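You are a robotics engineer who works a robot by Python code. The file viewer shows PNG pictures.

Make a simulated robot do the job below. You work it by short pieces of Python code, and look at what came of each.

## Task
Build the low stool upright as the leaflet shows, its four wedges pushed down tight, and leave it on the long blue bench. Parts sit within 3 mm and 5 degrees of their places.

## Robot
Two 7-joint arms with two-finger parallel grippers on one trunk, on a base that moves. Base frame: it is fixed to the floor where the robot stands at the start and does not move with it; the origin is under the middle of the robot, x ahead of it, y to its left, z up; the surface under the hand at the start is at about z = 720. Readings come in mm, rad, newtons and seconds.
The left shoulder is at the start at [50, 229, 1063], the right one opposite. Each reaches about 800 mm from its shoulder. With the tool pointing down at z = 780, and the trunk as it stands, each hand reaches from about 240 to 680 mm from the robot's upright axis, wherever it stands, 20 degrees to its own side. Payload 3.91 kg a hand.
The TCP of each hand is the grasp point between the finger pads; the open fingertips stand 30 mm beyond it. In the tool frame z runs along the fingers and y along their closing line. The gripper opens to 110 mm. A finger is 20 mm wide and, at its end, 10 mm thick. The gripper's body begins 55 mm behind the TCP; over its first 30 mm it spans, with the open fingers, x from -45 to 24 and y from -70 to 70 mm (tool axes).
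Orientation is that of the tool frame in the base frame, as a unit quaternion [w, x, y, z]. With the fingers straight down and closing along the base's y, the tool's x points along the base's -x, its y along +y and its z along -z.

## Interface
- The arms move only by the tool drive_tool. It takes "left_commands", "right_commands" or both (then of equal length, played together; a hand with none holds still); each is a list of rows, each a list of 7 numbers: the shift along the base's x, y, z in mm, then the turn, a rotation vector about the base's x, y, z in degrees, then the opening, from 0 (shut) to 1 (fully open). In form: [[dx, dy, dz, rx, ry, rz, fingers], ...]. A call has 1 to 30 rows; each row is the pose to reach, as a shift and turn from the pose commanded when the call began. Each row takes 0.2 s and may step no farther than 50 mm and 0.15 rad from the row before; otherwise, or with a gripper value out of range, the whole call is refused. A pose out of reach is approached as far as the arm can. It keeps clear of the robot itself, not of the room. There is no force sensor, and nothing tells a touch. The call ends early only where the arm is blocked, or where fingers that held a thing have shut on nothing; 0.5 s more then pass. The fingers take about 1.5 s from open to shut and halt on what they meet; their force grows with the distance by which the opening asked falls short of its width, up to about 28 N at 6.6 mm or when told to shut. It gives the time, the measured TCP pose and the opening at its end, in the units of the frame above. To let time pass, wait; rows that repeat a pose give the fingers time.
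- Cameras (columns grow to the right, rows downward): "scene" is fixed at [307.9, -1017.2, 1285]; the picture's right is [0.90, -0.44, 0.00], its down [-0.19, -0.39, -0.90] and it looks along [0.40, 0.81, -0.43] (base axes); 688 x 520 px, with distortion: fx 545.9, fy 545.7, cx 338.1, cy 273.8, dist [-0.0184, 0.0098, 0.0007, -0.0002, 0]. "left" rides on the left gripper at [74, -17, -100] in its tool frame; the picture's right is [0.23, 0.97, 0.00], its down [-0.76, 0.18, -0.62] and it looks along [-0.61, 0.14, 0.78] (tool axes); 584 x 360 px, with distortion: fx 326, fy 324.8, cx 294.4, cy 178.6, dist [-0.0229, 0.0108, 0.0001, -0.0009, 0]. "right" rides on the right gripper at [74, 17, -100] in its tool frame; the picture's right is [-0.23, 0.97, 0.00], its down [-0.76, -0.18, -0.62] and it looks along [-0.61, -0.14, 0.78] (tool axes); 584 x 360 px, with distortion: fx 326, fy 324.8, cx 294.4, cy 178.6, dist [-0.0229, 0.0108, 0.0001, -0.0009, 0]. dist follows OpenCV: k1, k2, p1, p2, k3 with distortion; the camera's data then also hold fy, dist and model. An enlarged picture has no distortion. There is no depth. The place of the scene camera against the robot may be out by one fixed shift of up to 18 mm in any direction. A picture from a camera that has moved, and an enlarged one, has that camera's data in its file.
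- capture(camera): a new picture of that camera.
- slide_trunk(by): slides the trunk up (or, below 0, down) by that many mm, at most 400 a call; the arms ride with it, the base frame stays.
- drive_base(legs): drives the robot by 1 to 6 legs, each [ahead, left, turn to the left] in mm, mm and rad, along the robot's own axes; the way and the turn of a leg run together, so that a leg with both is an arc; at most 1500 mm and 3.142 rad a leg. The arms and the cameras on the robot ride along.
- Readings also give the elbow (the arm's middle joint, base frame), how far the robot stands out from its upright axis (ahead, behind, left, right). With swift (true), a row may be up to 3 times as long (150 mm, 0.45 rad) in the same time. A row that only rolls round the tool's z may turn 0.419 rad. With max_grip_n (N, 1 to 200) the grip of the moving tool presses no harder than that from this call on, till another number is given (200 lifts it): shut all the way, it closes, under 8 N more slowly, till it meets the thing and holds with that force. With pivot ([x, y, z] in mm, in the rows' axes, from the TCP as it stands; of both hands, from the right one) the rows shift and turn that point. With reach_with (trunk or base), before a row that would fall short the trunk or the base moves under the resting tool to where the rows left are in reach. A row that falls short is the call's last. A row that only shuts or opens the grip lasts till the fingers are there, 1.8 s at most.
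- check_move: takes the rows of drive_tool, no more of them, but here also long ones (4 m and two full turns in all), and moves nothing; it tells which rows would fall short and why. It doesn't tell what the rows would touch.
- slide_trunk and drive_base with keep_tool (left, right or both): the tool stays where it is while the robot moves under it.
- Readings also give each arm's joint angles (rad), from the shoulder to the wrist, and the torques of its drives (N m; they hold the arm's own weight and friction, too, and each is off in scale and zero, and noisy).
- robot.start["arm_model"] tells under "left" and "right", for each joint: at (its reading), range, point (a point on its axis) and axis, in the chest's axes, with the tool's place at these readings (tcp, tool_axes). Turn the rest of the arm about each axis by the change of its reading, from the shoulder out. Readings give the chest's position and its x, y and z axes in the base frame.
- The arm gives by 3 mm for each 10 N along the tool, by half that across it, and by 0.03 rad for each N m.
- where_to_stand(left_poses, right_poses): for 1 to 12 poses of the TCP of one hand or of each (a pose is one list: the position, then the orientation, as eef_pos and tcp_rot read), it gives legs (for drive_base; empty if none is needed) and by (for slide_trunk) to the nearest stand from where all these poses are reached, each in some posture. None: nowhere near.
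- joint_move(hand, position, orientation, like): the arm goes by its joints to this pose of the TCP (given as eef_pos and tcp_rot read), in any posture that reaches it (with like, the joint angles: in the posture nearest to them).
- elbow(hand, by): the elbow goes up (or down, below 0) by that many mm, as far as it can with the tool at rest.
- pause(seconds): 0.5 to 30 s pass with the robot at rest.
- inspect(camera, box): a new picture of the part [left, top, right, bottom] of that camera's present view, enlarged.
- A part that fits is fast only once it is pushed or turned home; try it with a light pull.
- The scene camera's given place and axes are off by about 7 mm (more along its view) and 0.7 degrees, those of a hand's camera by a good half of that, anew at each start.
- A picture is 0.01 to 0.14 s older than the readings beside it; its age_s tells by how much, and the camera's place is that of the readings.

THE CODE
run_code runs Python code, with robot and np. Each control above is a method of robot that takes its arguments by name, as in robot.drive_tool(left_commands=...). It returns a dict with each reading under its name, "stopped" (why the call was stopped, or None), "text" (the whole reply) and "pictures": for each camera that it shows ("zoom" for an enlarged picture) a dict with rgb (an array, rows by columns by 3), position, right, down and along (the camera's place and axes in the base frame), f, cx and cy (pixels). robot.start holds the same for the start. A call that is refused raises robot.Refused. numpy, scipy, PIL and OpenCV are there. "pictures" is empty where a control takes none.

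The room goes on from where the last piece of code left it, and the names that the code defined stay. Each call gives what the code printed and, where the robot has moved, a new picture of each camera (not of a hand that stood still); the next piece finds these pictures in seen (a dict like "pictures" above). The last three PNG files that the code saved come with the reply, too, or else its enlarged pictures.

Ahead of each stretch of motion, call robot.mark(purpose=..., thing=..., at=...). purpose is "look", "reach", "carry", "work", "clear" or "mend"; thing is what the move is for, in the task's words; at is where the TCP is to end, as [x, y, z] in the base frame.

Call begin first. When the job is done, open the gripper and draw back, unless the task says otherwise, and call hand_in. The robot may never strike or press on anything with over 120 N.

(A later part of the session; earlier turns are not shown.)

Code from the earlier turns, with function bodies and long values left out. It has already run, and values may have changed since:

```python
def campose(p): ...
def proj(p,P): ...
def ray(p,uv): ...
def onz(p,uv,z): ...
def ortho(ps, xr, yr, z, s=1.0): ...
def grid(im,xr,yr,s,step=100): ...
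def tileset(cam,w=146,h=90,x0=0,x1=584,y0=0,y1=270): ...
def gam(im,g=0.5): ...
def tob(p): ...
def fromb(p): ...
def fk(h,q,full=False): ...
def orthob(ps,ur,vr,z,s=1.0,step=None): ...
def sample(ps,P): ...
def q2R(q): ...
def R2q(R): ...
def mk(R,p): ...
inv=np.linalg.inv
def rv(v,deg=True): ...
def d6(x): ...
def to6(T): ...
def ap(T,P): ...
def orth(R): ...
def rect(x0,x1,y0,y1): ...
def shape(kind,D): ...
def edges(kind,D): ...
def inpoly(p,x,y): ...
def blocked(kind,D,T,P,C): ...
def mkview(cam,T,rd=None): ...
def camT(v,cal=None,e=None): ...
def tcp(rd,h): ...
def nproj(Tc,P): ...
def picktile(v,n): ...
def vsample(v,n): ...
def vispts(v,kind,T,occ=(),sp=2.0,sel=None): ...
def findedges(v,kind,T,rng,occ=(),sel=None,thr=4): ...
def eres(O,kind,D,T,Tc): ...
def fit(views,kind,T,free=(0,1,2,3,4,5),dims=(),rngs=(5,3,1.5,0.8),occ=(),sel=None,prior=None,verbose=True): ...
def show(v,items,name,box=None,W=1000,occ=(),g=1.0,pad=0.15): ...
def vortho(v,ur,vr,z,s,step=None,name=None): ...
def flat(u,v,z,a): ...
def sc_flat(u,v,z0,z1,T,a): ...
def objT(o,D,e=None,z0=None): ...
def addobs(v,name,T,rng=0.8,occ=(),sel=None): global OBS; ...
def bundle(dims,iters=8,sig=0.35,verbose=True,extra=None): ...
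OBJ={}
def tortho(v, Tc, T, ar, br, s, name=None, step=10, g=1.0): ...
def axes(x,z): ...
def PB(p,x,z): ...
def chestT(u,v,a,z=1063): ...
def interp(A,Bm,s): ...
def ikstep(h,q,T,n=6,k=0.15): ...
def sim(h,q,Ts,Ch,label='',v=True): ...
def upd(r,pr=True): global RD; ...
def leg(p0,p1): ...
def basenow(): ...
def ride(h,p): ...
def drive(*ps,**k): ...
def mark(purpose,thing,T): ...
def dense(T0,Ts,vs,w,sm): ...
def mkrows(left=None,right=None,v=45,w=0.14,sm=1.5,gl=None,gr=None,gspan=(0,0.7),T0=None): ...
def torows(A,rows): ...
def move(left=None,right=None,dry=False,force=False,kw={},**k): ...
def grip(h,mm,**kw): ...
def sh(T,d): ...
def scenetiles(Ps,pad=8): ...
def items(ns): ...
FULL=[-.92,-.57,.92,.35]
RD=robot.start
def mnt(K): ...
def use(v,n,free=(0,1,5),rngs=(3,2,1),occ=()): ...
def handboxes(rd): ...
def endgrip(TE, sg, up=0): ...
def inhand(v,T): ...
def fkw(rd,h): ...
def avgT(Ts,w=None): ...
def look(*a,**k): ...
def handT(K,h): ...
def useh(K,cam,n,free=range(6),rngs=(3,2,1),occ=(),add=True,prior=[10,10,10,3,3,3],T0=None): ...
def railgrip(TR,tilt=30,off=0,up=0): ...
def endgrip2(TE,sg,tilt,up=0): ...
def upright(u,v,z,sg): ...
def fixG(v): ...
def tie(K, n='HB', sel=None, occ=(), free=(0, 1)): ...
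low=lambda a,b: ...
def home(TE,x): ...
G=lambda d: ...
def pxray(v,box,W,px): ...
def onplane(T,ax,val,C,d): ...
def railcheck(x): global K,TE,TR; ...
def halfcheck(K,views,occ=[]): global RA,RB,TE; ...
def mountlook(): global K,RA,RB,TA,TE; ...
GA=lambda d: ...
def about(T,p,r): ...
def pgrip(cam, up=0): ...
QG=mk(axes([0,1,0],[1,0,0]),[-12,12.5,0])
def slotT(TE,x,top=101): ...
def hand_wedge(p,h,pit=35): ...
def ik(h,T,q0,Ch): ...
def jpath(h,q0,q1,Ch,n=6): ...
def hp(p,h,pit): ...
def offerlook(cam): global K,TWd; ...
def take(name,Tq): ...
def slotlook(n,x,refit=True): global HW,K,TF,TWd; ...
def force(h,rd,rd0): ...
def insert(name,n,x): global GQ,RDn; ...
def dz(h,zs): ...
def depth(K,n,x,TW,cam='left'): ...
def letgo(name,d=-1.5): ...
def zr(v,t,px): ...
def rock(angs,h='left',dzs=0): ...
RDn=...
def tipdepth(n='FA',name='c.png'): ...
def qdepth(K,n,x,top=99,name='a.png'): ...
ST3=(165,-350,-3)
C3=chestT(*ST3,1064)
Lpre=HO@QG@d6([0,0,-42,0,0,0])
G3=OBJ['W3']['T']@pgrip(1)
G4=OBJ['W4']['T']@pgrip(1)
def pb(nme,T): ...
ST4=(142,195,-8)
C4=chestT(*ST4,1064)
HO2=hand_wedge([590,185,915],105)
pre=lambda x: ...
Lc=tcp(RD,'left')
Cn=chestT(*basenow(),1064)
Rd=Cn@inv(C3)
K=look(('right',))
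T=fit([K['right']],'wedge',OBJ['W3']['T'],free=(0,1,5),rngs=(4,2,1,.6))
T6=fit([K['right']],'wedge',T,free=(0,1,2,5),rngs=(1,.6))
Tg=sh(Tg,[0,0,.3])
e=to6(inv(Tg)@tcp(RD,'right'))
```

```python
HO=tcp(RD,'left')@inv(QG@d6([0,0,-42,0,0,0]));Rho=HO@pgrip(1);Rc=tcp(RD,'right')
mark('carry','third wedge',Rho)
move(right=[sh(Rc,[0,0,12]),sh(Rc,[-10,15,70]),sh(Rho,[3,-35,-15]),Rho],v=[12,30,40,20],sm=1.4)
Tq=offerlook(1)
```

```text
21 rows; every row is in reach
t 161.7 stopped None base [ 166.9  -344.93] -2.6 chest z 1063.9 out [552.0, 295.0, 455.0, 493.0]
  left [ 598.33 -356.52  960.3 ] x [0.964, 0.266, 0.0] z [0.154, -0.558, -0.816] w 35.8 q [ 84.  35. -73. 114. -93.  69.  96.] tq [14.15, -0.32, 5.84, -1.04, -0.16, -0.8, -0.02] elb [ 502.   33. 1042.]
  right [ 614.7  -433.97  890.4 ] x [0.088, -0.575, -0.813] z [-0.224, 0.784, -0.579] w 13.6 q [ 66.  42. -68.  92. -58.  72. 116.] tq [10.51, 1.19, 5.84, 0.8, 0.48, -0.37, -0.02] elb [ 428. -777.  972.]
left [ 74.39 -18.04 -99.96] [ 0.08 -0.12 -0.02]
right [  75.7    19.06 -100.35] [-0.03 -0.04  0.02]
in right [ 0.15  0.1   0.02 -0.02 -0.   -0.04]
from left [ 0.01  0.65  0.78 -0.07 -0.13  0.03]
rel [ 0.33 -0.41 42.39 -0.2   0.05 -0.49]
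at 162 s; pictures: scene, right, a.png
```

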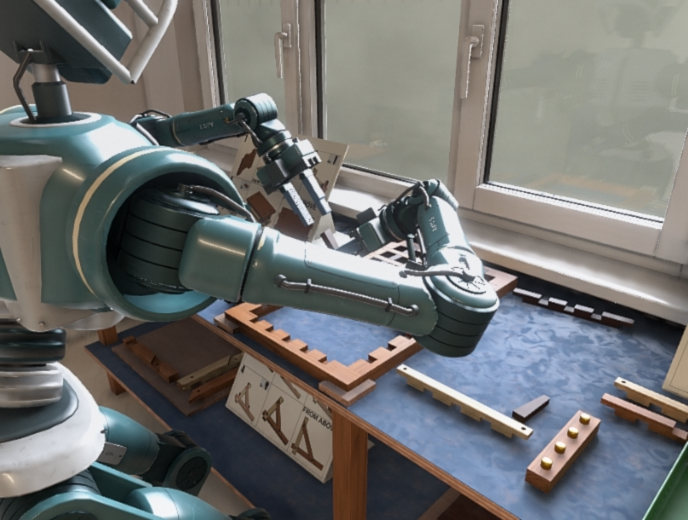

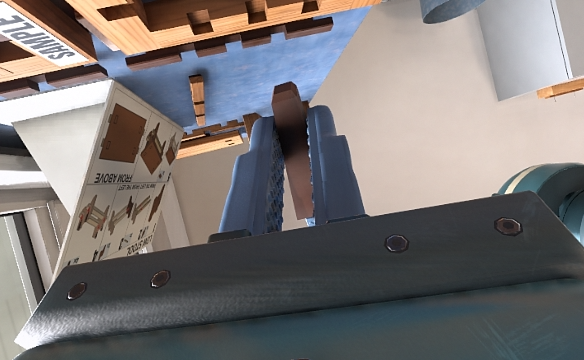

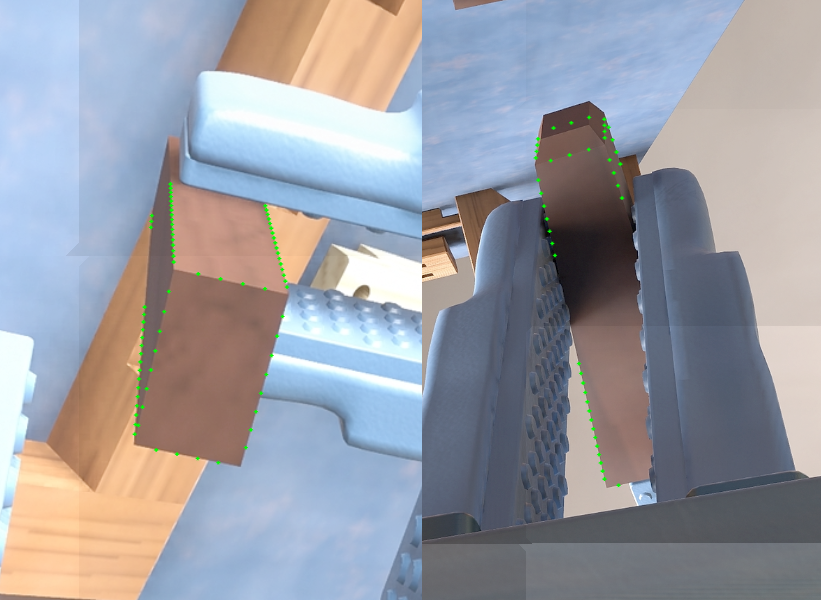

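```python
take('third wedge',Tq)
Cn=chestT(*basenow(),1064);Rd=Cn@inv(C4)
Rc=tcp(RD,'right');Lc=tcp(RD,'left');Lcar=Rd@sh(pre(45),[0,0,92]);pb('Lcar',Lcar)
mark('reach','fourth wedge',G4)
move(right=[Rc@d6([0,0,-35,0,0,0])],v=20,sm=1)
move(right=[sh(G4,[0,0,70])],left=[Lcar],v=42)
K=look()
T=fit([K['right']],'wedge',OBJ['W4']['T'],free=(0,1,5),rngs=(4,2,1,.6))
print(to6(inv(OBJ['W4']['T'])@T))
Tg=tcp(RD,'right')@inhand(K['right'],T)@pgrip(1);pb('Tg',Tg)
show(K['right'],[('wedge',T)],'a.png',W=700,g=.7,pad=.4);
```

```text
5 rows; every row is in reach
t 163.0 stopped None base [ 166.93 -344.83] -2.6 chest z 1063.9 out [552.0, 295.0, 434.0, 493.0]
  left [ 603.91 -379.91  923.6 ] x [0.961, 0.276, -0.001] z [0.159, -0.557, -0.815] w 35.8 q [ 81.  31. -76. 111. -99.  66.  98.] tq [14.5, -0.66, 6.21, -0.32, -0.24, -0.85, 0.0] elb [ 507.   15. 1024.]
  right [ 614.73 -434.51  890.3 ] x [0.088, -0.575, -0.813] z [-0.224, 0.784, -0.579] w 13.6 q [ 66.  42. -68.  92. -58.  72. 116.] tq [10.31, 0.93, 5.58, 1.13, 0.57, -0.31, -0.11] elb [ 425. -776.  975.]
t 163.8 stopped None base [ 166.93 -344.83] -2.6 chest z 1063.9 out [552.0, 295.0, 434.0, 493.0]
  left [ 604.84 -379.39  925.9 ] x [0.961, 0.276, -0.01] z [0.152, -0.558, -0.815] w 10.9 q [ 81.  31. -76. 111. -98.  66.  97.] tq [14.66, -0.34, 6.15, -0.27, -0.19, -0.77, 0.01] elb [ 508.   16. 1024.]
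  right [ 614.63 -434.48  890.3 ] x [0.088, -0.575, -0.813] z [-0.224, 0.784, -0.579] w 13.6 q [ 66.  42. -68.  92. -58.  72. 116.] tq [10.37, 0.8, 5.54, 1.14, 0.54, -0.3, -0.06] elb [ 425. -776.  975.]
t 164.6 stopped None base [ 166.93 -344.83] -2.6 chest z 1063.9 out [552.0, 295.0, 434.0, 493.0]
  left [ 604.84 -379.39  925.9 ] x [0.961, 0.277, -0.008] z [0.154, -0.558, -0.815] w 10.9 q [ 81.  31. -76. 111. -98.  66.  97.] tq [14.62, -0.52, 6.12, -0.41, -0.14, -0.77, -0.02] elb [ 508.   16. 1024.]
  right [ 614.63 -434.48  890.3 ] x [0.088, -0.575, -0.813] z [-0.224, 0.784, -0.579] w 35.5 q [ 66.  42. -68.  92. -58.  72. 116.] tq [10.0, 1.23, 6.03, 1.46, 0.55, -0.27, -0.1] elb [ 425. -776.  975.]
Lcar [487.8   90.21 978.  ] x [-0.09  1.    0.  ] z [ 0.  0. -1.]
3 rows; every row is in reach
t 165.7 stopped None base [ 166.93 -344.83] -2.6 chest z 1063.9 out [561.0, 295.0, 434.0, 503.0]
  left [ 604.84 -379.39  925.9 ] x [0.961, 0.277, -0.008] z [0.154, -0.558, -0.815] w 10.9 q [ 81.  31. -76. 111. -98.  66.  97.] tq [14.77, -0.48, 6.3, -0.28, -0.15, -0.81, -0.01] elb [ 508.   16. 1024.]
  right [ 622.98 -464.    911.4 ] x [0.089, -0.576, -0.813] z [-0.224, 0.783, -0.58] w 35.5 q [ 68.  44. -66.  90. -55.  76. 115.] tq [10.15, 1.03, 5.77, 1.41, 0.54, -0.34, 0.0] elb [ 420. -784.  986.]
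14 rows; every row is in reach
t 168.8 stopped None base [ 166.93 -344.83] -2.6 chest z 1063.6 out [605.0, 295.0, 598.0, 553.0]
  left [486.35  89.86 978.5 ] x [-0.091, 0.996, 0.003] z [0.0, 0.003, -1.0] w 10.9 q [ 84.  98. -64. 119. -80. 107. 120.] tq [4.04, 0.07, 5.2, -2.13, -0.19, -0.01, 0.0] elb [ 219.  193. 1073.]
  right [ 656.72 -807.08  820.5 ] x [0.985, -0.171, -0.002] z [-0.002, 0.0, -1.0] w 35.5 q [ 74.  61. -75.  75. -98.  89.  21.] tq [9.46, 1.9, 5.41, 0.03, -0.1, -0.11, -0.09] elb [ 361. -844. 1020.]
left [ 74.93 -17.43 -97.8 ] [ 0.15 -0.04  0.13]
right [  71.95   18.63 -101.05] [-0.09 -0.01 -0.13]
wedge [('right', 108, 0.01)] b [ 605.13 -810.13  726.02    0.      0.     -5.58] {}
[-0.96 -0.89  0.    0.    0.   -0.09]
Tg [ 655.35 -807.75  750.86] x [ 0.99 -0.17  0.  ] z [ 0. -0. -1.]
at 169 s; pictures: scene, right, left, a.png
```

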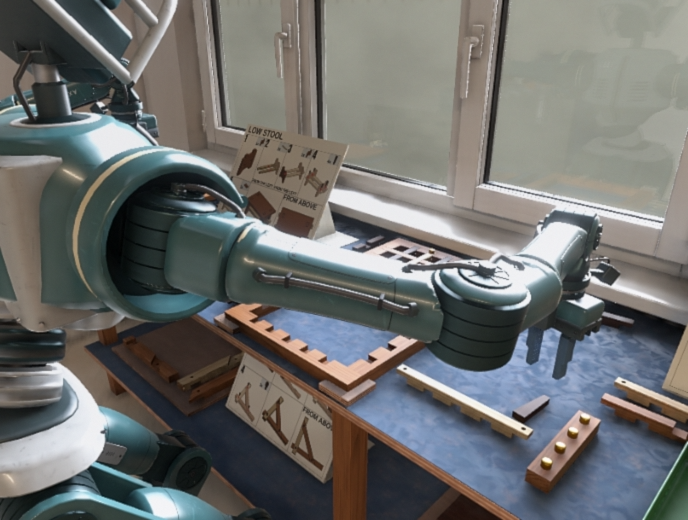

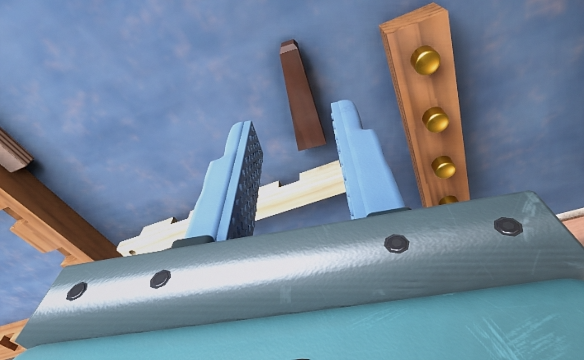

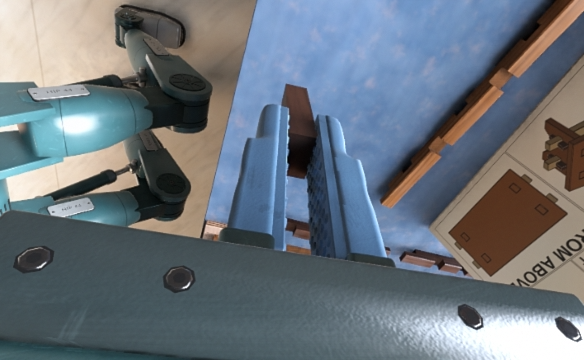

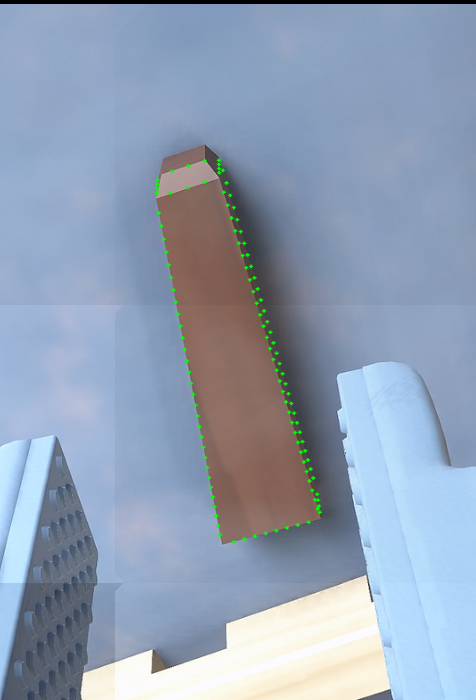

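```python
Kbody=robot.capture(camera='left')['pictures']['left'];Kbody['rd']=RD
Kbs=robot.capture(camera='scene')['pictures']['scene']
Tg=sh(Tg,[0,0,751.6-Tg[2,3]])
mark('reach','fourth wedge',Tg)
move(right=[sh(Tg,[0,0,25]),Tg],v=[25,12],sm=1.2)
e=to6(inv(Tg)@tcp(RD,'right'));print(e)
if np.abs(e[:3]).max()<2.2: grip('right',0)
```

```text
6 rows; every row is in reach
t 170.4 stopped None base [ 166.93 -344.83] -2.6 chest z 1063.6 out [604.0, 295.0, 598.0, 547.0]
  left [486.69  89.31 978.5 ] x [-0.09, 0.996, 0.003] z [0.0, 0.003, -1.0] w 10.9 q [ 84.  98. -64. 119. -80. 107. 120.] tq [4.69, 0.31, 5.21, -2.18, -0.05, 0.02, 0.01] elb [ 219.  193. 1073.]
  right [ 654.13 -806.93  751.8 ] x [0.987, -0.163, -0.002] z [-0.001, 0.004, -1.0] w 35.5 q [ 67.  59. -77.  72. -99.  80.  19.] tq [9.13, 2.85, 5.42, 0.62, -0.01, -0.15, -0.11] elb [ 362. -835. 1000.]
[-1.34 -0.6  -0.2   0.29 -0.12 -0.25]
t 171.2 stopped None base [ 166.93 -344.83] -2.6 chest z 1063.6 out [603.0, 295.0, 598.0, 547.0]
  left [486.69  89.31 978.4 ] x [-0.09, 0.996, 0.003] z [0.0, 0.003, -1.0] w 10.9 q [ 84.  98. -64. 119. -80. 107. 120.] tq [4.85, 0.4, 5.36, -2.1, -0.06, 0.03, -0.02] elb [ 219.  193. 1073.]
  right [ 654.13 -806.93  751.8 ] x [0.987, -0.163, -0.002] z [-0.001, 0.004, -1.0] w 13.8 q [ 67.  59. -77.  72. -99.  80.  19.] tq [9.39, 2.69, 5.28, 0.19, 0.01, -0.11, -0.1] elb [ 359. -836.  998.]
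at 171 s; pictures: scene, right
```

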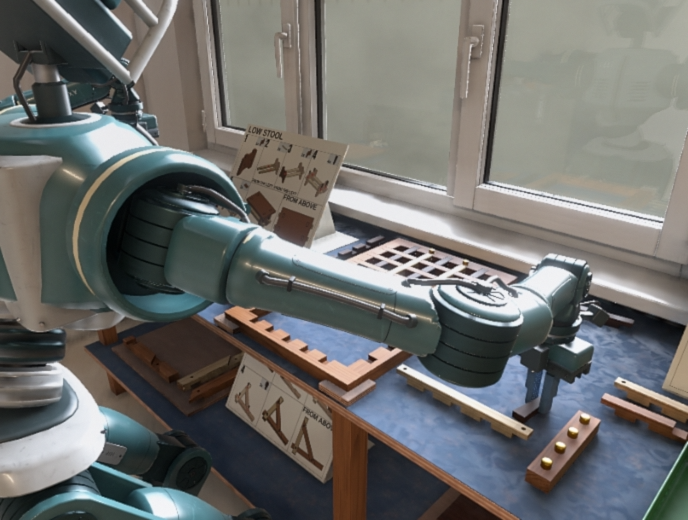

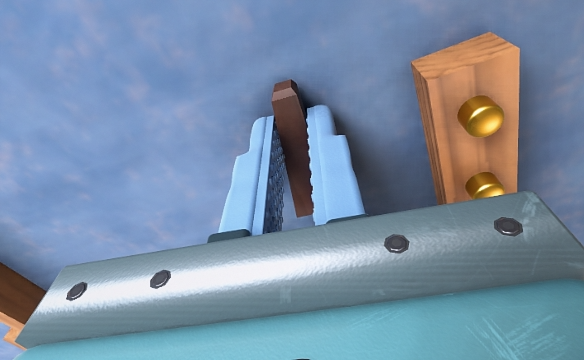

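```python
Cn=chestT(*basenow(),1064);Rd=Cn@inv(C4);Rc=tcp(RD,'right');Rho2=HO2@pgrip(1)
mark('carry','fourth wedge',Rho2)
move(right=[sh(Rc,[2,0,12]),sh(Rc,[3,10,75]),Rd@Rho2],v=[12,30,45],sm=1.4)
assert RD['right_grip_width']>12 and RD['left_grip_width']>10
mark('carry','third wedge',pre(45))
drive(ST4)
```

```text
15 rows; every row is in reach
t 174.6 stopped None base [ 166.9  -344.93] -2.6 chest z 1065.6 out [585.0, 295.0, 598.0, 419.0]
  left [487.55  89.97 977.9 ] x [-0.09, 0.996, 0.003] z [0.0, 0.003, -1.0] w 10.9 q [ 87.  98. -67. 119. -80. 108. 120.] tq [4.79, 0.05, 5.11, -2.24, -0.03, -0.01, 0.0] elb [ 222.  193. 1077.]
  right [ 637.86 -355.96  890.9 ] x [0.128, -0.563, -0.816] z [-0.288, 0.767, -0.574] w 13.8 q [ 68.  26. -67.  80. -62.  74. 117.] tq [10.99, 0.04, 5.8, 1.54, 0.63, -0.35, -0.07] elb [ 472. -703.  963.]
t 179.8 stopped None base [141.89 198.31] -7.7 chest z 1063.2 out [585.0, 295.0, 598.0, 419.0]
  left [496.86 601.08 979.  ] x [0.002, 1.0, 0.004] z [0.002, 0.004, -1.0] w 10.9 q [ 87.  98. -67. 119. -80. 108. 120.] tq [4.76, -0.03, 5.1, -1.87, -0.06, -0.06, -0.02] elb [ 244.  726. 1074.]
  right [608.53 142.44 891.2 ] x [0.081, -0.573, -0.816] z [-0.216, 0.789, -0.575] w 13.8 q [ 68.  26. -67.  80. -62.  74. 117.] tq [11.68, 0.28, 5.48, 2.01, 0.53, -0.31, 0.01] elb [ 413. -192.  963.]
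at 180 s; pictures: scene, right, left
```

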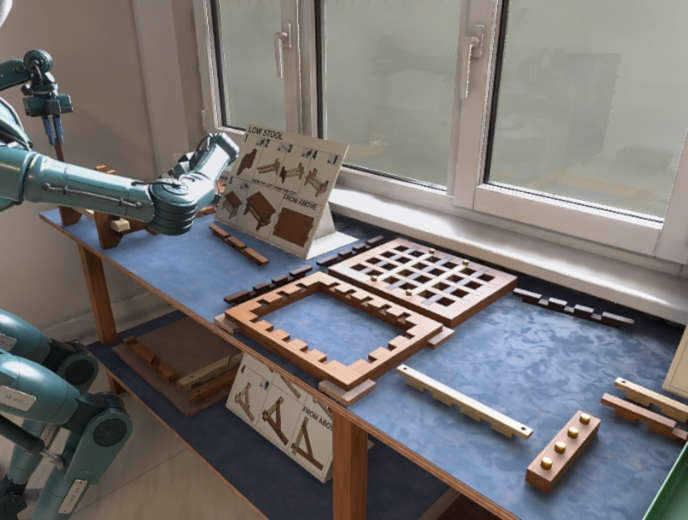

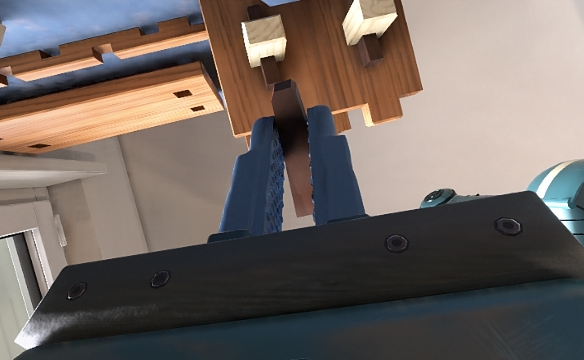

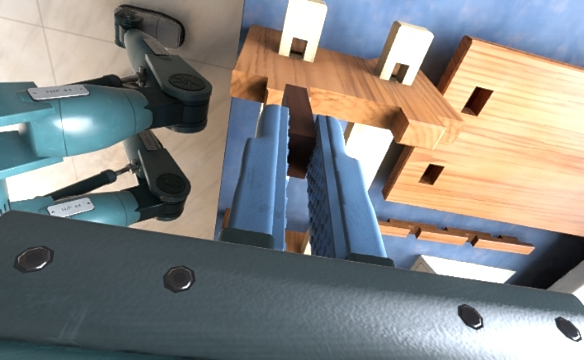

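```python
K=look();Ktop=K;HW=inv(QG);TWd=handT(K,'left')@HW
T0=OBJ['FB']['T'];occ=[('rail',home(T0,s)) for s in(45,-45)]+[('wedge',TWd)]
TFB=fit([K['left']],'end',T0,rngs=(5,3,1.5,.8),occ=occ,prior=[10,3,10,1,2,.3]);print('FB',to6(inv(T0)@TFB))
TS=fit([K['left']],'seat',OBJ['SE']['T'],free=(0,1,5),rngs=(4,2,1),occ=[('end',TFB)]);print('SE',to6(inv(OBJ['SE']['T'])@TS))
show(K['left'],[('end',TFB),('seat',TS),('wedge',TWd)]+[('rail',home(TFB,s)) for s in(45,-45)],'a.png',box=FULL,W=1500,g=.7)
T0=OBJ['FA']['T'];occ=[('rail',home(T0,s)) for s in(45,-45)]+[('wedge',slotT(T0,s,98.5)) for s in(45,-45)]
TFA=fit([K['right']],'end',T0,rngs=(5,3,1.5,.8),occ=occ,prior=[10,3,10,1,2,.3]);print('FA',to6(inv(T0)@TFA))
ws=[]
for s in (45,-45):
    W_=fit([K['right']],'wedge',slotT(TFA,s,98.5),free=(0,2),rngs=(2,1,.6),occ=[('rail',home(TFA,s))]);print(s,to6(inv(slotT(TFA,s))@W_));ws.append(('wedge',W_))
show(K['right'],[('end',TFA)]+ws+[('rail',home(TFA,s)) for s in(45,-45)],'b.png',box=[-.35,-.56,.45,-.05],W=1300,g=.7);
print(to6(inv(TFA)@TFB))
```

```text
left [ 72.9  -15.59 -98.65] [ 0.11 -0.01 -0.04]
right [  75.37   18.99 -100.14] [-0.12 -0.    0.06]
end [('left', 347, 0.04)] b [ 546.86  572.59  720.6     0.02 -127.29 -127.11] {}
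FB [0.44 0.6  0.09 0.08 0.09 0.07]
seat [('left', 154, 0.16)] b [833.19 522.86 744.2    0.     0.    -0.07] {}
SE [-0.43 -0.02  0.    0.    0.   -0.39]
end [('right', 216, 0.06)] b [548.92 311.93 720.79  90.29   0.16   0.21] {}
FA [ 0.92  0.75 -0.64  0.27  0.27  0.03]
wedge [('right', 52, 0.04)] b [ 594.07  301.61  819.62 -127.28   -0.58  127.22] {}
45 [ 2.14  0.   -0.16  0.   -0.   -0.  ]
wedge [('right', 53, 0.05)] b [ 504.07  301.25  819.29 -127.28   -0.58  127.22] {}
-45 [ 2.42  0.   -0.15  0.   -0.   -0.  ]
[  -0.99   -1.51 -260.66    0.15  179.85   -0.58]
at 180 s; pictures: a.png, b.png
```

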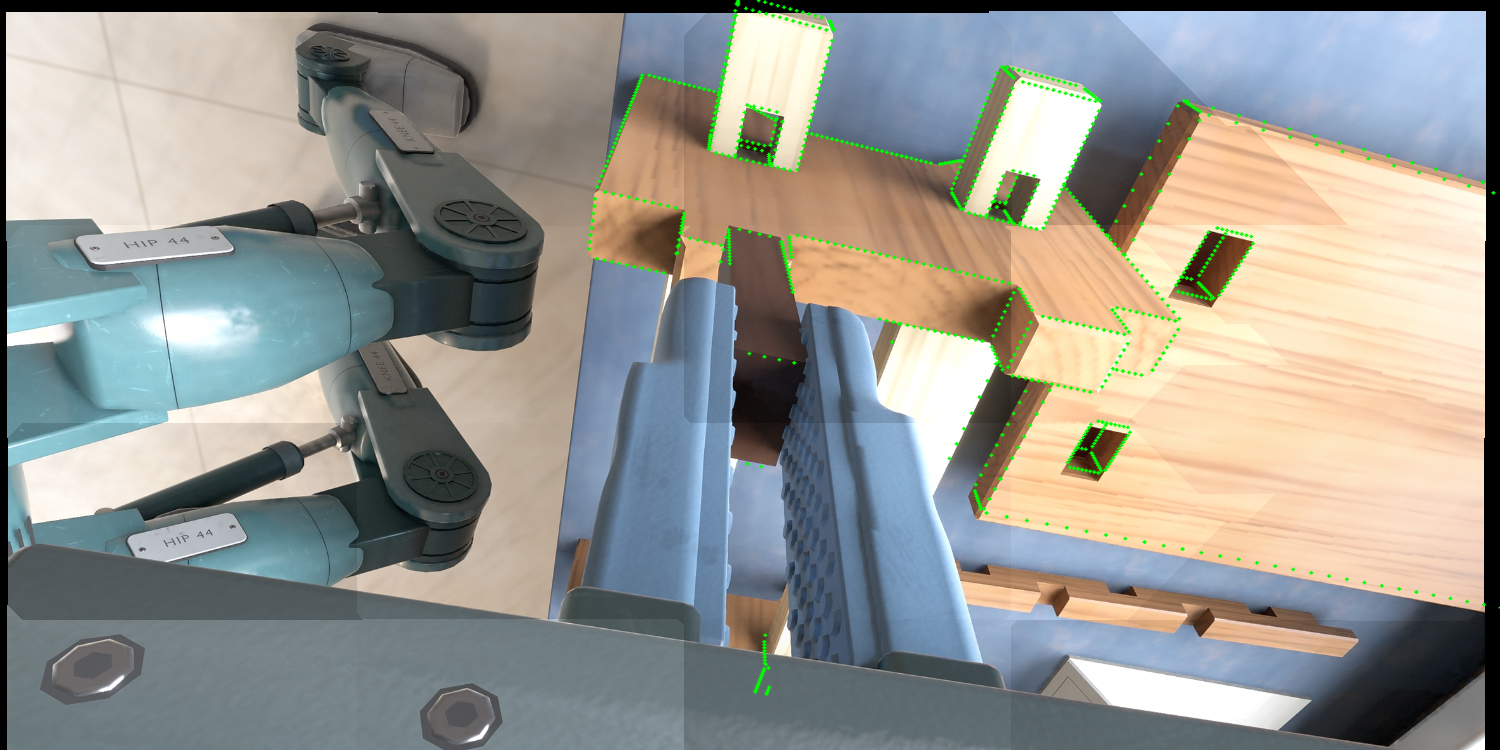

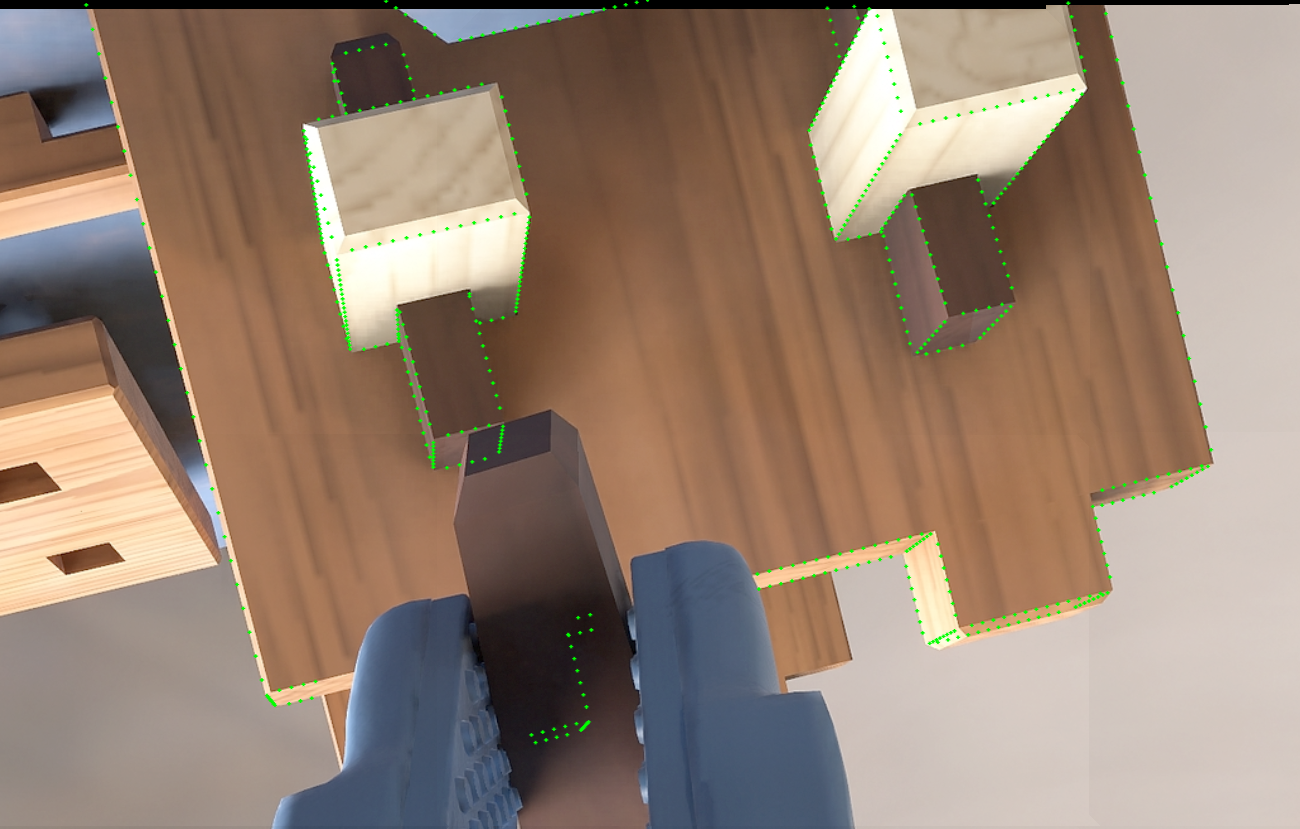

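```python
OBJ['FB']['T']=upright(546.9,572.6,720,-1)@d6([0,0,0,0,0.1,0]);OBJ['FA']['T']=upright(548.6,311.8,720,1)@d6([0,0,0,0,0.25,0])
print(to6(inv(OBJ['FA']['T'])@TFA),to6(inv(OBJ['FB']['T'])@TFB))
T1=fit([K['left']],'wedge',TWd,rngs=(2,1,.5),prior=[1,1,.3,.3,.3,2],verbose=False);print('wedge in hand',to6(inv(TWd)@T1))
HW=inv(handT(K,'left'))@T1
Tp=tcp(RD,'left')@inhand(K['left'],slotT(TFB,45,155)@d6([0,3,0,0,0,0]))@inv(HW);pb('Tp',Tp);pb('nominal',pre(45))
```

```text
[ 0.32  0.79 -0.13  0.29 -0.02  0.03] [ 0.04  0.6  -0.01  0.08 -0.01  0.07]
wedge in hand [ 0.56  0.07 -0.01 -0.01  0.01  0.03]
Tp [501.43 598.63 888.48] x [-0.  1. -0.] z [-0. -0. -1.]
nominal [501.86 598.02 886.  ] x [-0.  1.  0.] z [ 0.  0. -1.]
at 180 s; pictures: none, as the robot has not moved
```

```python
Tp=sh(Tp,[0,0,-.8])
mark('carry','third wedge',Tp)
move(left=[sh(Tp,[0,2.5,40]),Tp],v=[22,14],sm=1.3)
slotlook('FB',45)
```

```text
7 rows; every row is in reach
t 181.5 stopped None base [141.99 198.28] -7.7 chest z 1063.2 out [585.0, 295.0, 597.0, 420.0]
  left [502.51 596.6  886.7 ] x [0.001, 1.0, 0.0] z [-0.003, 0.0, -1.0] w 10.9 q [ 78. 100. -76. 122. -87.  90. 119.] tq [4.35, 1.15, 5.57, -1.47, -0.06, 0.11, -0.06] elb [ 232.  728. 1075.]
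  right [608.75 142.16 891.1 ] x [0.081, -0.573, -0.816] z [-0.216, 0.789, -0.575] w 13.8 q [ 68.  26. -67.  80. -62.  74. 117.] tq [11.31, 0.07, 5.38, 1.39, 0.55, -0.35, -0.04] elb [ 413. -192.  963.]
left [ 74.46 -17.43 -99.62] [-0.04 -0.16  0.12]
right [ 75.37  19.02 -99.97] [-0.14 -0.01  0.07]
end [-0.1   0.   -1.78  0.27  0.   -0.  ] rail [ 1.05 -0.23] wedge in hand [-0.01  0.01 -0.   -0.    0.01 -0.02]
wedge vs home [-53.44   2.87  -0.05   0.2    0.2    0.28] tip [0.29 8.74 3.22]
at 182 s; pictures: scene, left, a.png, b.png
```

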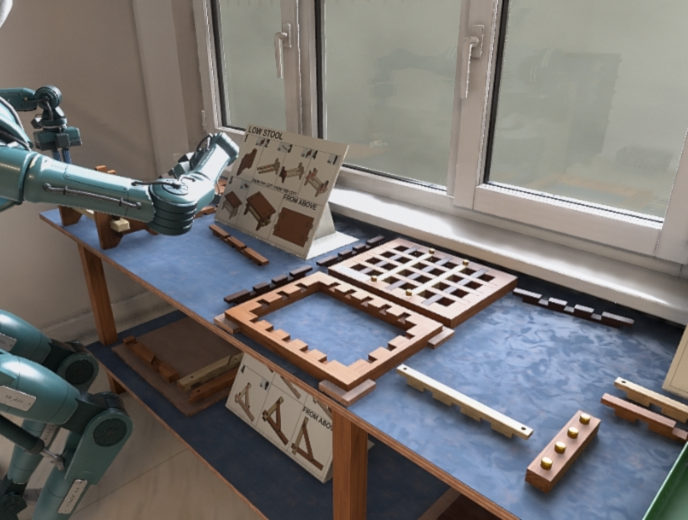

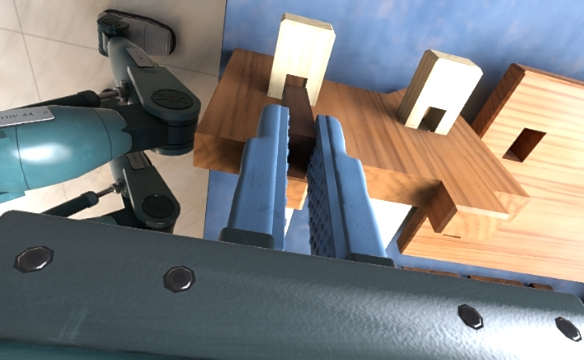

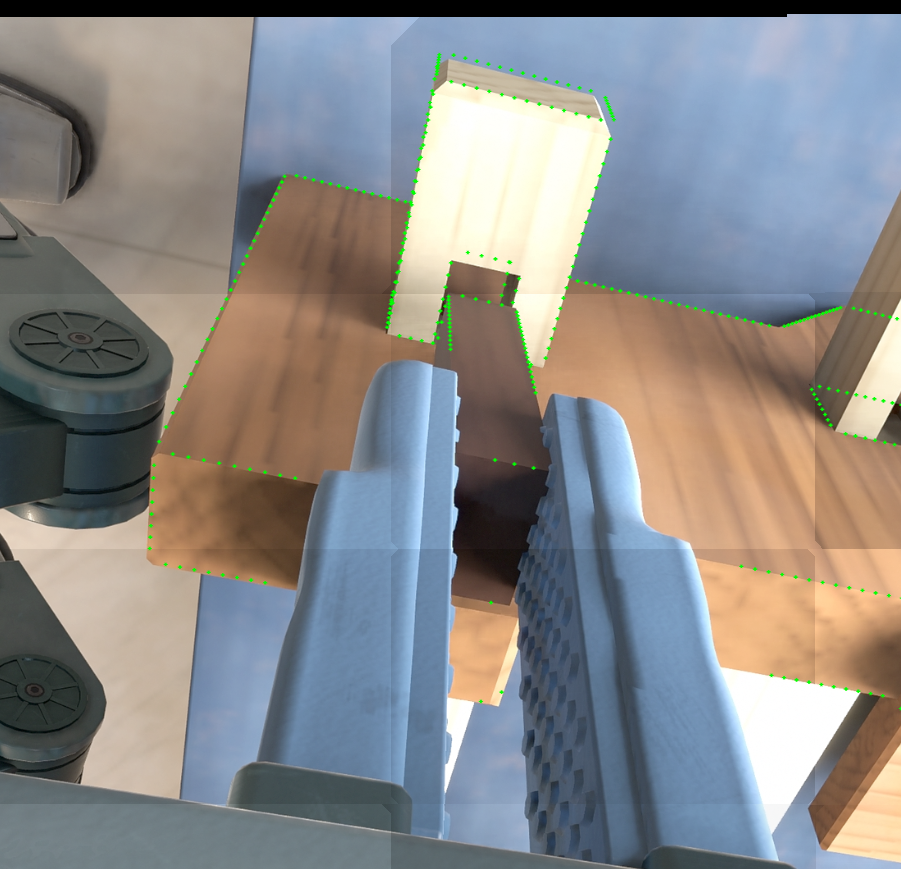

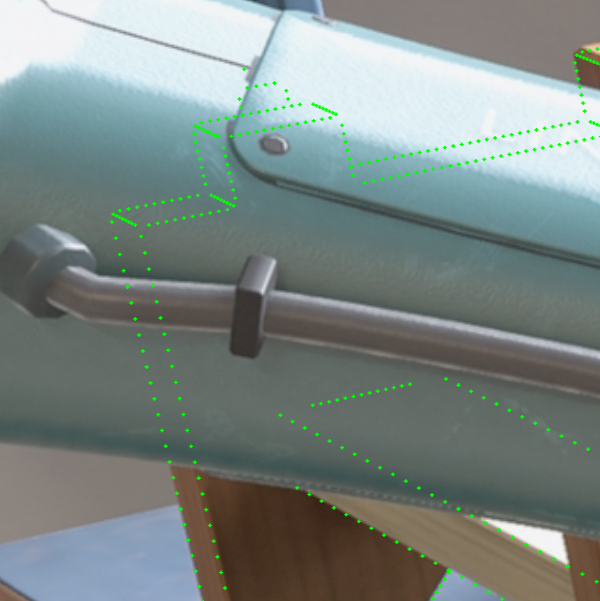

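```python
insert('third wedge','FB',45)
qdepth(K,'FB',45,top=103,name='b.png');
```

```text
5 rows; every row is in reach
t 182.8 stopped None base [141.99 198.28] -7.7 chest z 1063.2 out [585.0, 295.0, 596.0, 419.0]
  left [502.48 596.82 870.9 ] x [-0.007, 1.0, -0.009] z [0.001, -0.009, -1.0] w 10.9 q [ 76. 100. -78. 122. -89.  87. 120.] tq [4.35, 1.92, 5.33, -1.07, -0.12, -0.06, -0.02] elb [ 232.  728. 1075.]
  right [608.78 142.25 891.1 ] x [0.08, -0.572, -0.816] z [-0.217, 0.789, -0.574] w 13.8 q [ 68.  26. -67.  80. -62.  74. 117.] tq [11.3, 0.1, 5.88, 1.29, 0.59, -0.34, -0.08] elb [ 413. -192.  963.]
F [ 0.58 -0.14 -0.86]
6 rows; every row is in reach
t 184.3 stopped None base [141.99 198.28] -7.7 chest z 1063.2 out [585.0, 295.0, 597.0, 419.0]
  left [501.45 594.43 835.2 ] x [0.003, 1.0, -0.004] z [0.001, -0.004, -1.0] w 10.9 q [ 72.  99. -82. 122. -92.  80. 120.] tq [4.45, 1.76, 5.06, -0.9, 0.47, -0.18, -0.07] elb [ 237.  728. 1078.]
  right [608.78 142.25 891.1 ] x [0.08, -0.572, -0.816] z [-0.217, 0.789, -0.574] w 13.8 q [ 68.  26. -67.  80. -62.  74. 117.] tq [10.97, 0.06, 5.65, 1.79, 0.56, -0.28, -0.07] elb [ 413. -192.  963.]
F [-0.36 -2.5  -0.69]
left [ 73.16 -15.01 -98.63] [ 0.03  0.02 -0.05]
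right [  75.28   19.13 -100.14] [-0.06 -0.05  0.01]
end [-0.46  0.   -0.81  0.21  0.   -0.  ] rail [-0.85 -0.19] wedge in hand [ 0.02  0.01 -0.   -0.    0.    0.05]
wedge vs home [-1.69 -0.46 -0.25  0.26 -0.03  0.03] tip [  0.22 -43.01  -0.43]
end [-0.56 -0.34 -0.94  0.13  0.29  0.  ] slot edge 0.5 head edge 28.950000000000003 => head vs rail 103.16550000000001
at 184 s; pictures: scene, left, a.png, b.png
```

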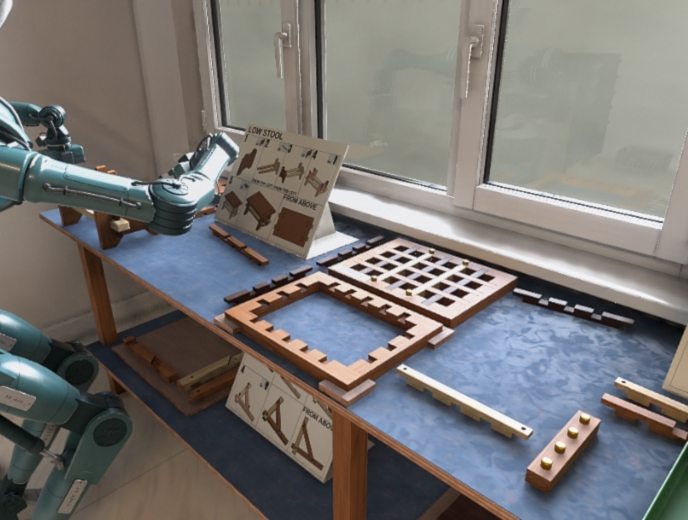

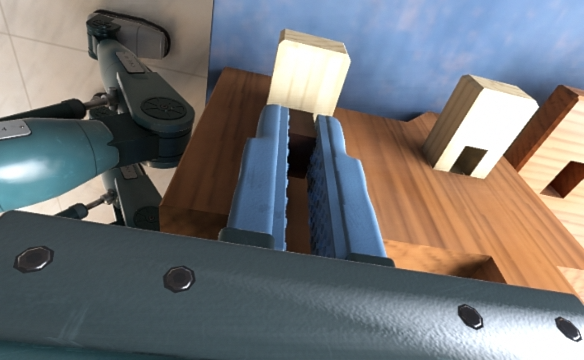

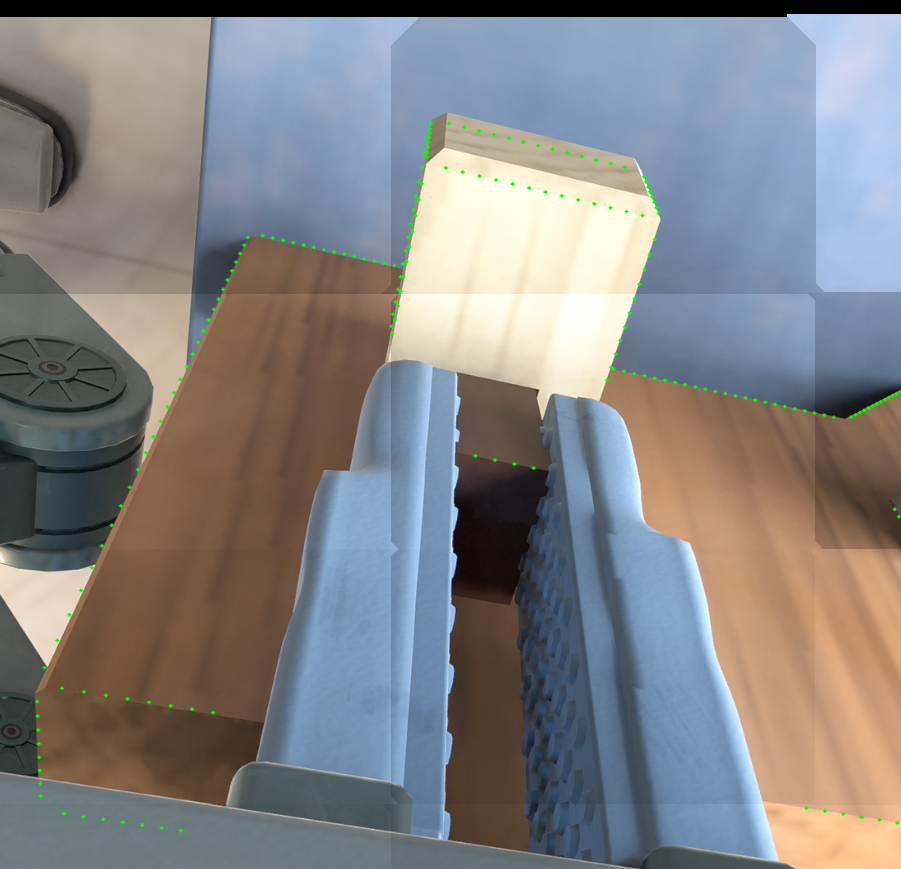

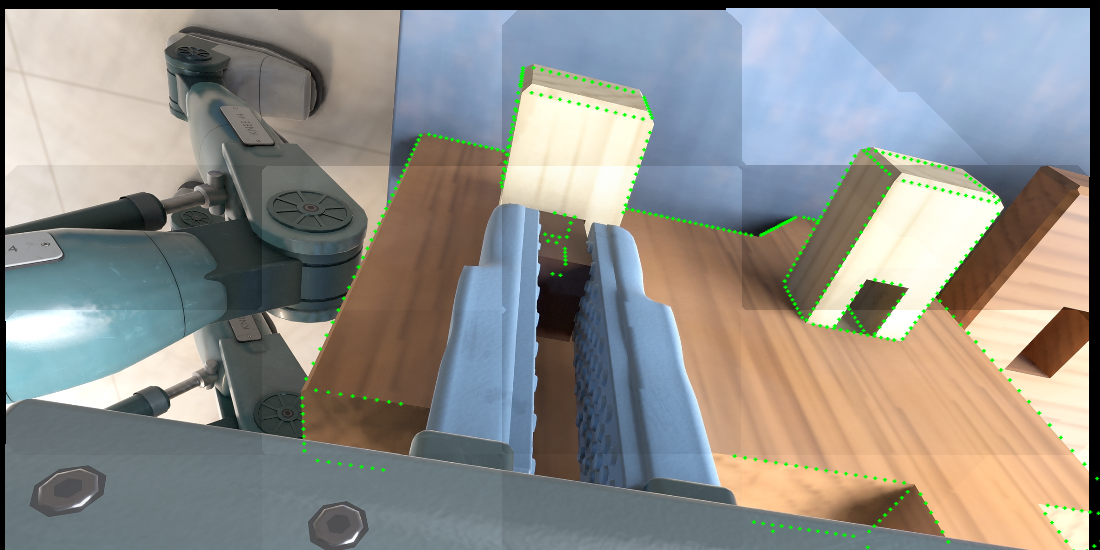

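```python
mark('work','third wedge',sh(tcp(RD,'left'),[0,0,-4]))
dz('left',[-2.5,-5,-6.6,-6.6]);print('F',force('left',RD,RDn))
K=look(('left',));qdepth(K,'FB',45);
```

```text
t 185.2 stopped None base [141.99 198.28] -7.7 chest z 1064.2 out [585.0, 295.0, 596.0, 420.0]
  left [502.83 593.53 831.6 ] x [-0.002, 1.0, -0.004] z [0.005, -0.004, -1.0] w 10.9 q [ 72.  99. -82. 121. -93.  80. 121.] tq [2.53, 1.62, 3.35, -0.67, 0.05, -0.5, -0.09] elb [ 237.  729. 1077.]
  right [608.37 141.97 891.3 ] x [0.081, -0.573, -0.816] z [-0.216, 0.789, -0.575] w 13.8 q [ 68.  26. -67.  80. -62.  74. 117.] tq [11.25, -0.2, 5.47, 2.04, 0.57, -0.35, -0.04] elb [ 413. -192.  963.]
F [ 2.16  0.63 -8.07]
left [  74.21  -16.49 -100.96] [ 0.07 -0.19  0.03]
right [  75.53   18.98 -100.03] [-0.16 -0.    0.03]
end [-0.76  0.5  -1.23  0.07  0.43  0.  ] slot edge -0.6500000000000004 head edge 24.0 => head vs rail 99.4035
at 185 s; pictures: scene, left, a.png
```

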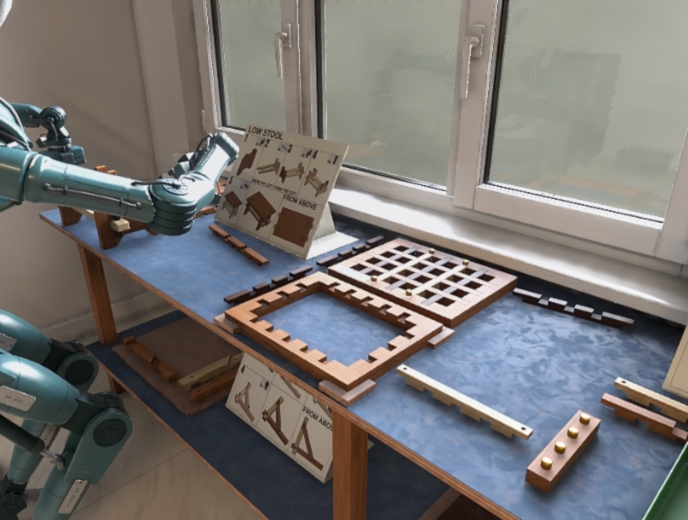

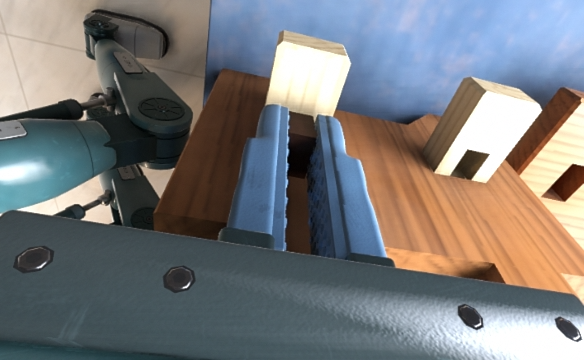

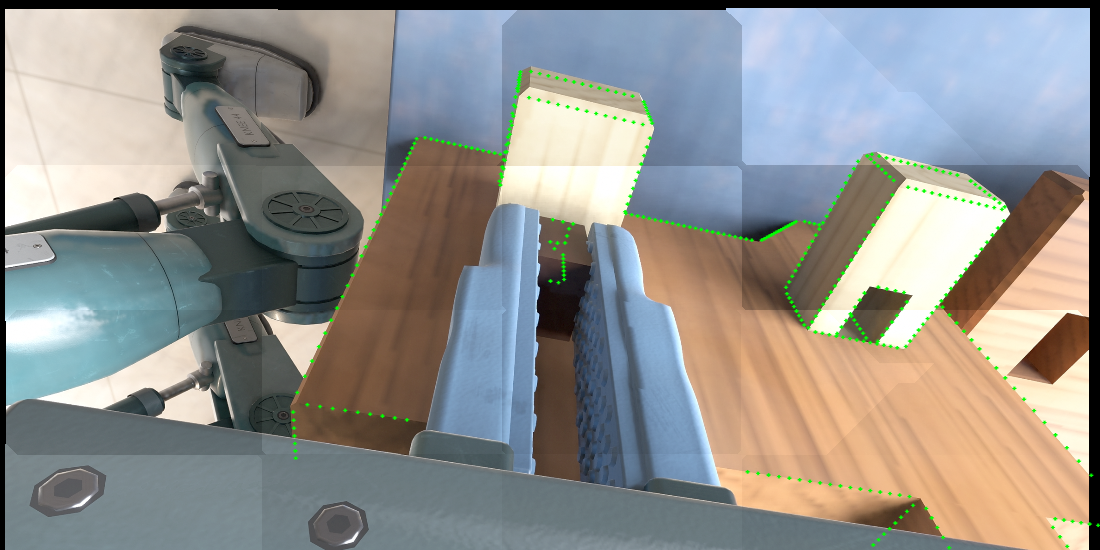

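```python
dz('left',[-.7,-.7]);print('F',force('left',RD,RDn))
K=look(('left',));_,hd=qdepth(K,'FB',45,name=None)
if hd>98.7:
    dz('left',[2.5,4.3]);print('F',force('left',RD,RDn))
    K=look(('left',));qdepth(K,'FB',45);
```

```text
t 185.7 stopped None base [141.99 198.28] -7.7 chest z 1064.1 out [585.0, 295.0, 596.0, 420.0]
  left [502.83 593.53 831.3 ] x [-0.002, 1.0, -0.004] z [0.005, -0.004, -1.0] w 10.9 q [ 72.  99. -82. 121. -93.  80. 121.] tq [2.55, 1.22, 3.52, -0.78, -0.01, -0.44, -0.07] elb [ 237.  729. 1077.]
  right [608.37 141.97 891.1 ] x [0.081, -0.573, -0.816] z [-0.216, 0.789, -0.575] w 13.8 q [ 68.  26. -67.  80. -62.  74. 117.] tq [11.47, 0.06, 5.48, 1.78, 0.56, -0.36, -0.04] elb [ 413. -192.  963.]
F [ 2.18  0.9  -7.75]
left [  74.21  -16.49 -101.06] [ 0.06 -0.19  0.02]
right [  75.45   18.99 -100.08] [-0.16 -0.    0.05]
end [-0.72  0.58 -1.2   0.09  0.42  0.  ] slot edge -0.6500000000000004 head edge 23.75 => head vs rail 99.156
t 186.3 stopped None base [142.08 198.24] -7.7 chest z 1063.0 out [585.0, 295.0, 597.0, 419.0]
  left [502.64 593.6  831.2 ] x [-0.002, 1.0, -0.004] z [0.005, -0.004, -1.0] w 10.9 q [ 72.  99. -82. 122. -93.  80. 121.] tq [4.8, 2.75, 5.79, -0.45, 0.03, 0.52, -0.16] elb [ 238.  725. 1078.]
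  right [608.94 142.09 890.9 ] x [0.079, -0.571, -0.817] z [-0.217, 0.79, -0.574] w 13.8 q [ 68.  26. -67.  80. -62.  74. 117.] tq [11.69, 0.1, 5.72, 2.01, 0.58, -0.24, -0.05] elb [ 412. -189.  965.]
F [-2.22  2.92  4.29]
left [  74.37  -16.33 -100.96] [ 0.02 -0.24  0.04]
right [  75.21   19.02 -100.21] [-0.02 -0.02  0.  ]
end [-0.73  0.37 -1.3   0.06  0.43 -0.  ] slot edge -0.9499999999999993 head edge 23.35 => head vs rail 99.057
at 186 s; pictures: scene, a.png
```

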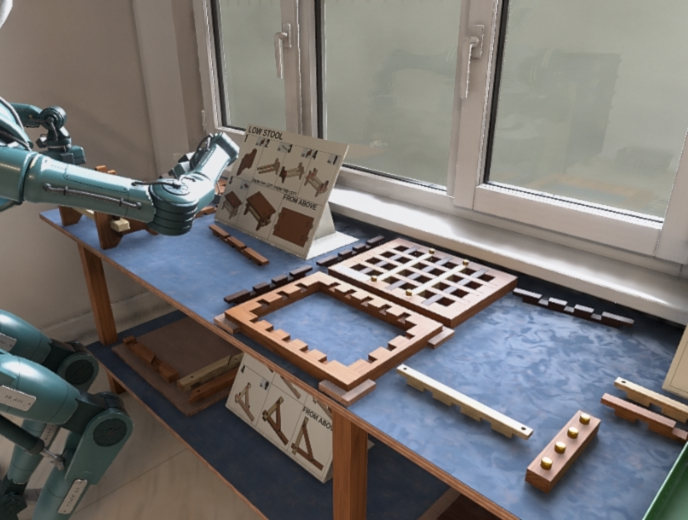

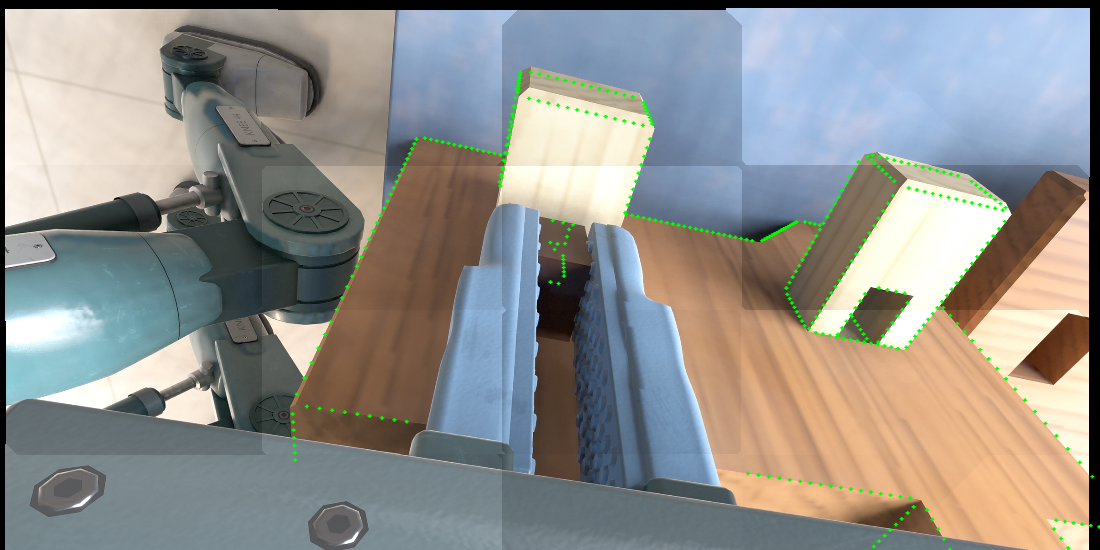

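```python
letgo('third wedge',-1.2)
Lc=tcp(RD,'left');HO=tcp(RD,'right')@inv(pgrip(1))@d6([1.2,0,0,0,0,0]);Lpre=HO@QG@d6([0,0,-42,0,0,0]);pb('Lpre',Lpre)
mark('reach','fourth wedge',HO@QG)
move(left=[sh(Lc,[0,4,40]),sh(Lc,[0,4,95]),sh(Lc,[8,-35,125]),Lpre@d6([0,0,-15,0,0,0]),Lpre],v=[25,35,42,45,20],gl=36,sm=1.3)
Tq=offerlook(1)
```

```text
Lpre [593.66 220.74 959.55] x [ 0.97  0.26 -0.  ] z [ 0.15 -0.56 -0.82]
17 rows; every row is in reach
t 190.8 stopped None base [141.99 198.28] -7.7 chest z 1066.2 out [585.0, 295.0, 511.0, 419.0]
  left [594.72 220.28 958.2 ] x [0.966, 0.26, -0.003] z [0.147, -0.554, -0.819] w 35.9 q [ 81.  47. -69. 116. -90.  70.  90.] tq [13.02, 0.29, 5.58, -0.6, -0.14, -0.81, 0.04] elb [ 475.  601. 1038.]
  right [608.75 142.16 891.  ] x [0.08, -0.574, -0.815] z [-0.218, 0.788, -0.576] w 13.8 q [ 68.  26. -67.  80. -62.  74. 116.] tq [11.58, -0.07, 5.78, 1.79, 0.6, -0.32, -0.08] elb [ 411. -189.  962.]
left [  73.36  -16.75 -100.23] [ 0.1  -0.08  0.09]
right [ 75.48  19.11 -99.87] [-0.21 -0.04 -0.  ]
in right [ 0.11 -0.03  0.01 -0.02  0.01 -0.09]
from left [ 1.59  0.76 -1.78 -0.19 -0.14 -0.  ]
rel [-0.91 -1.54 41.86 -0.23 -0.14 -0.39]
at 191 s; pictures: scene, left, a.png
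```

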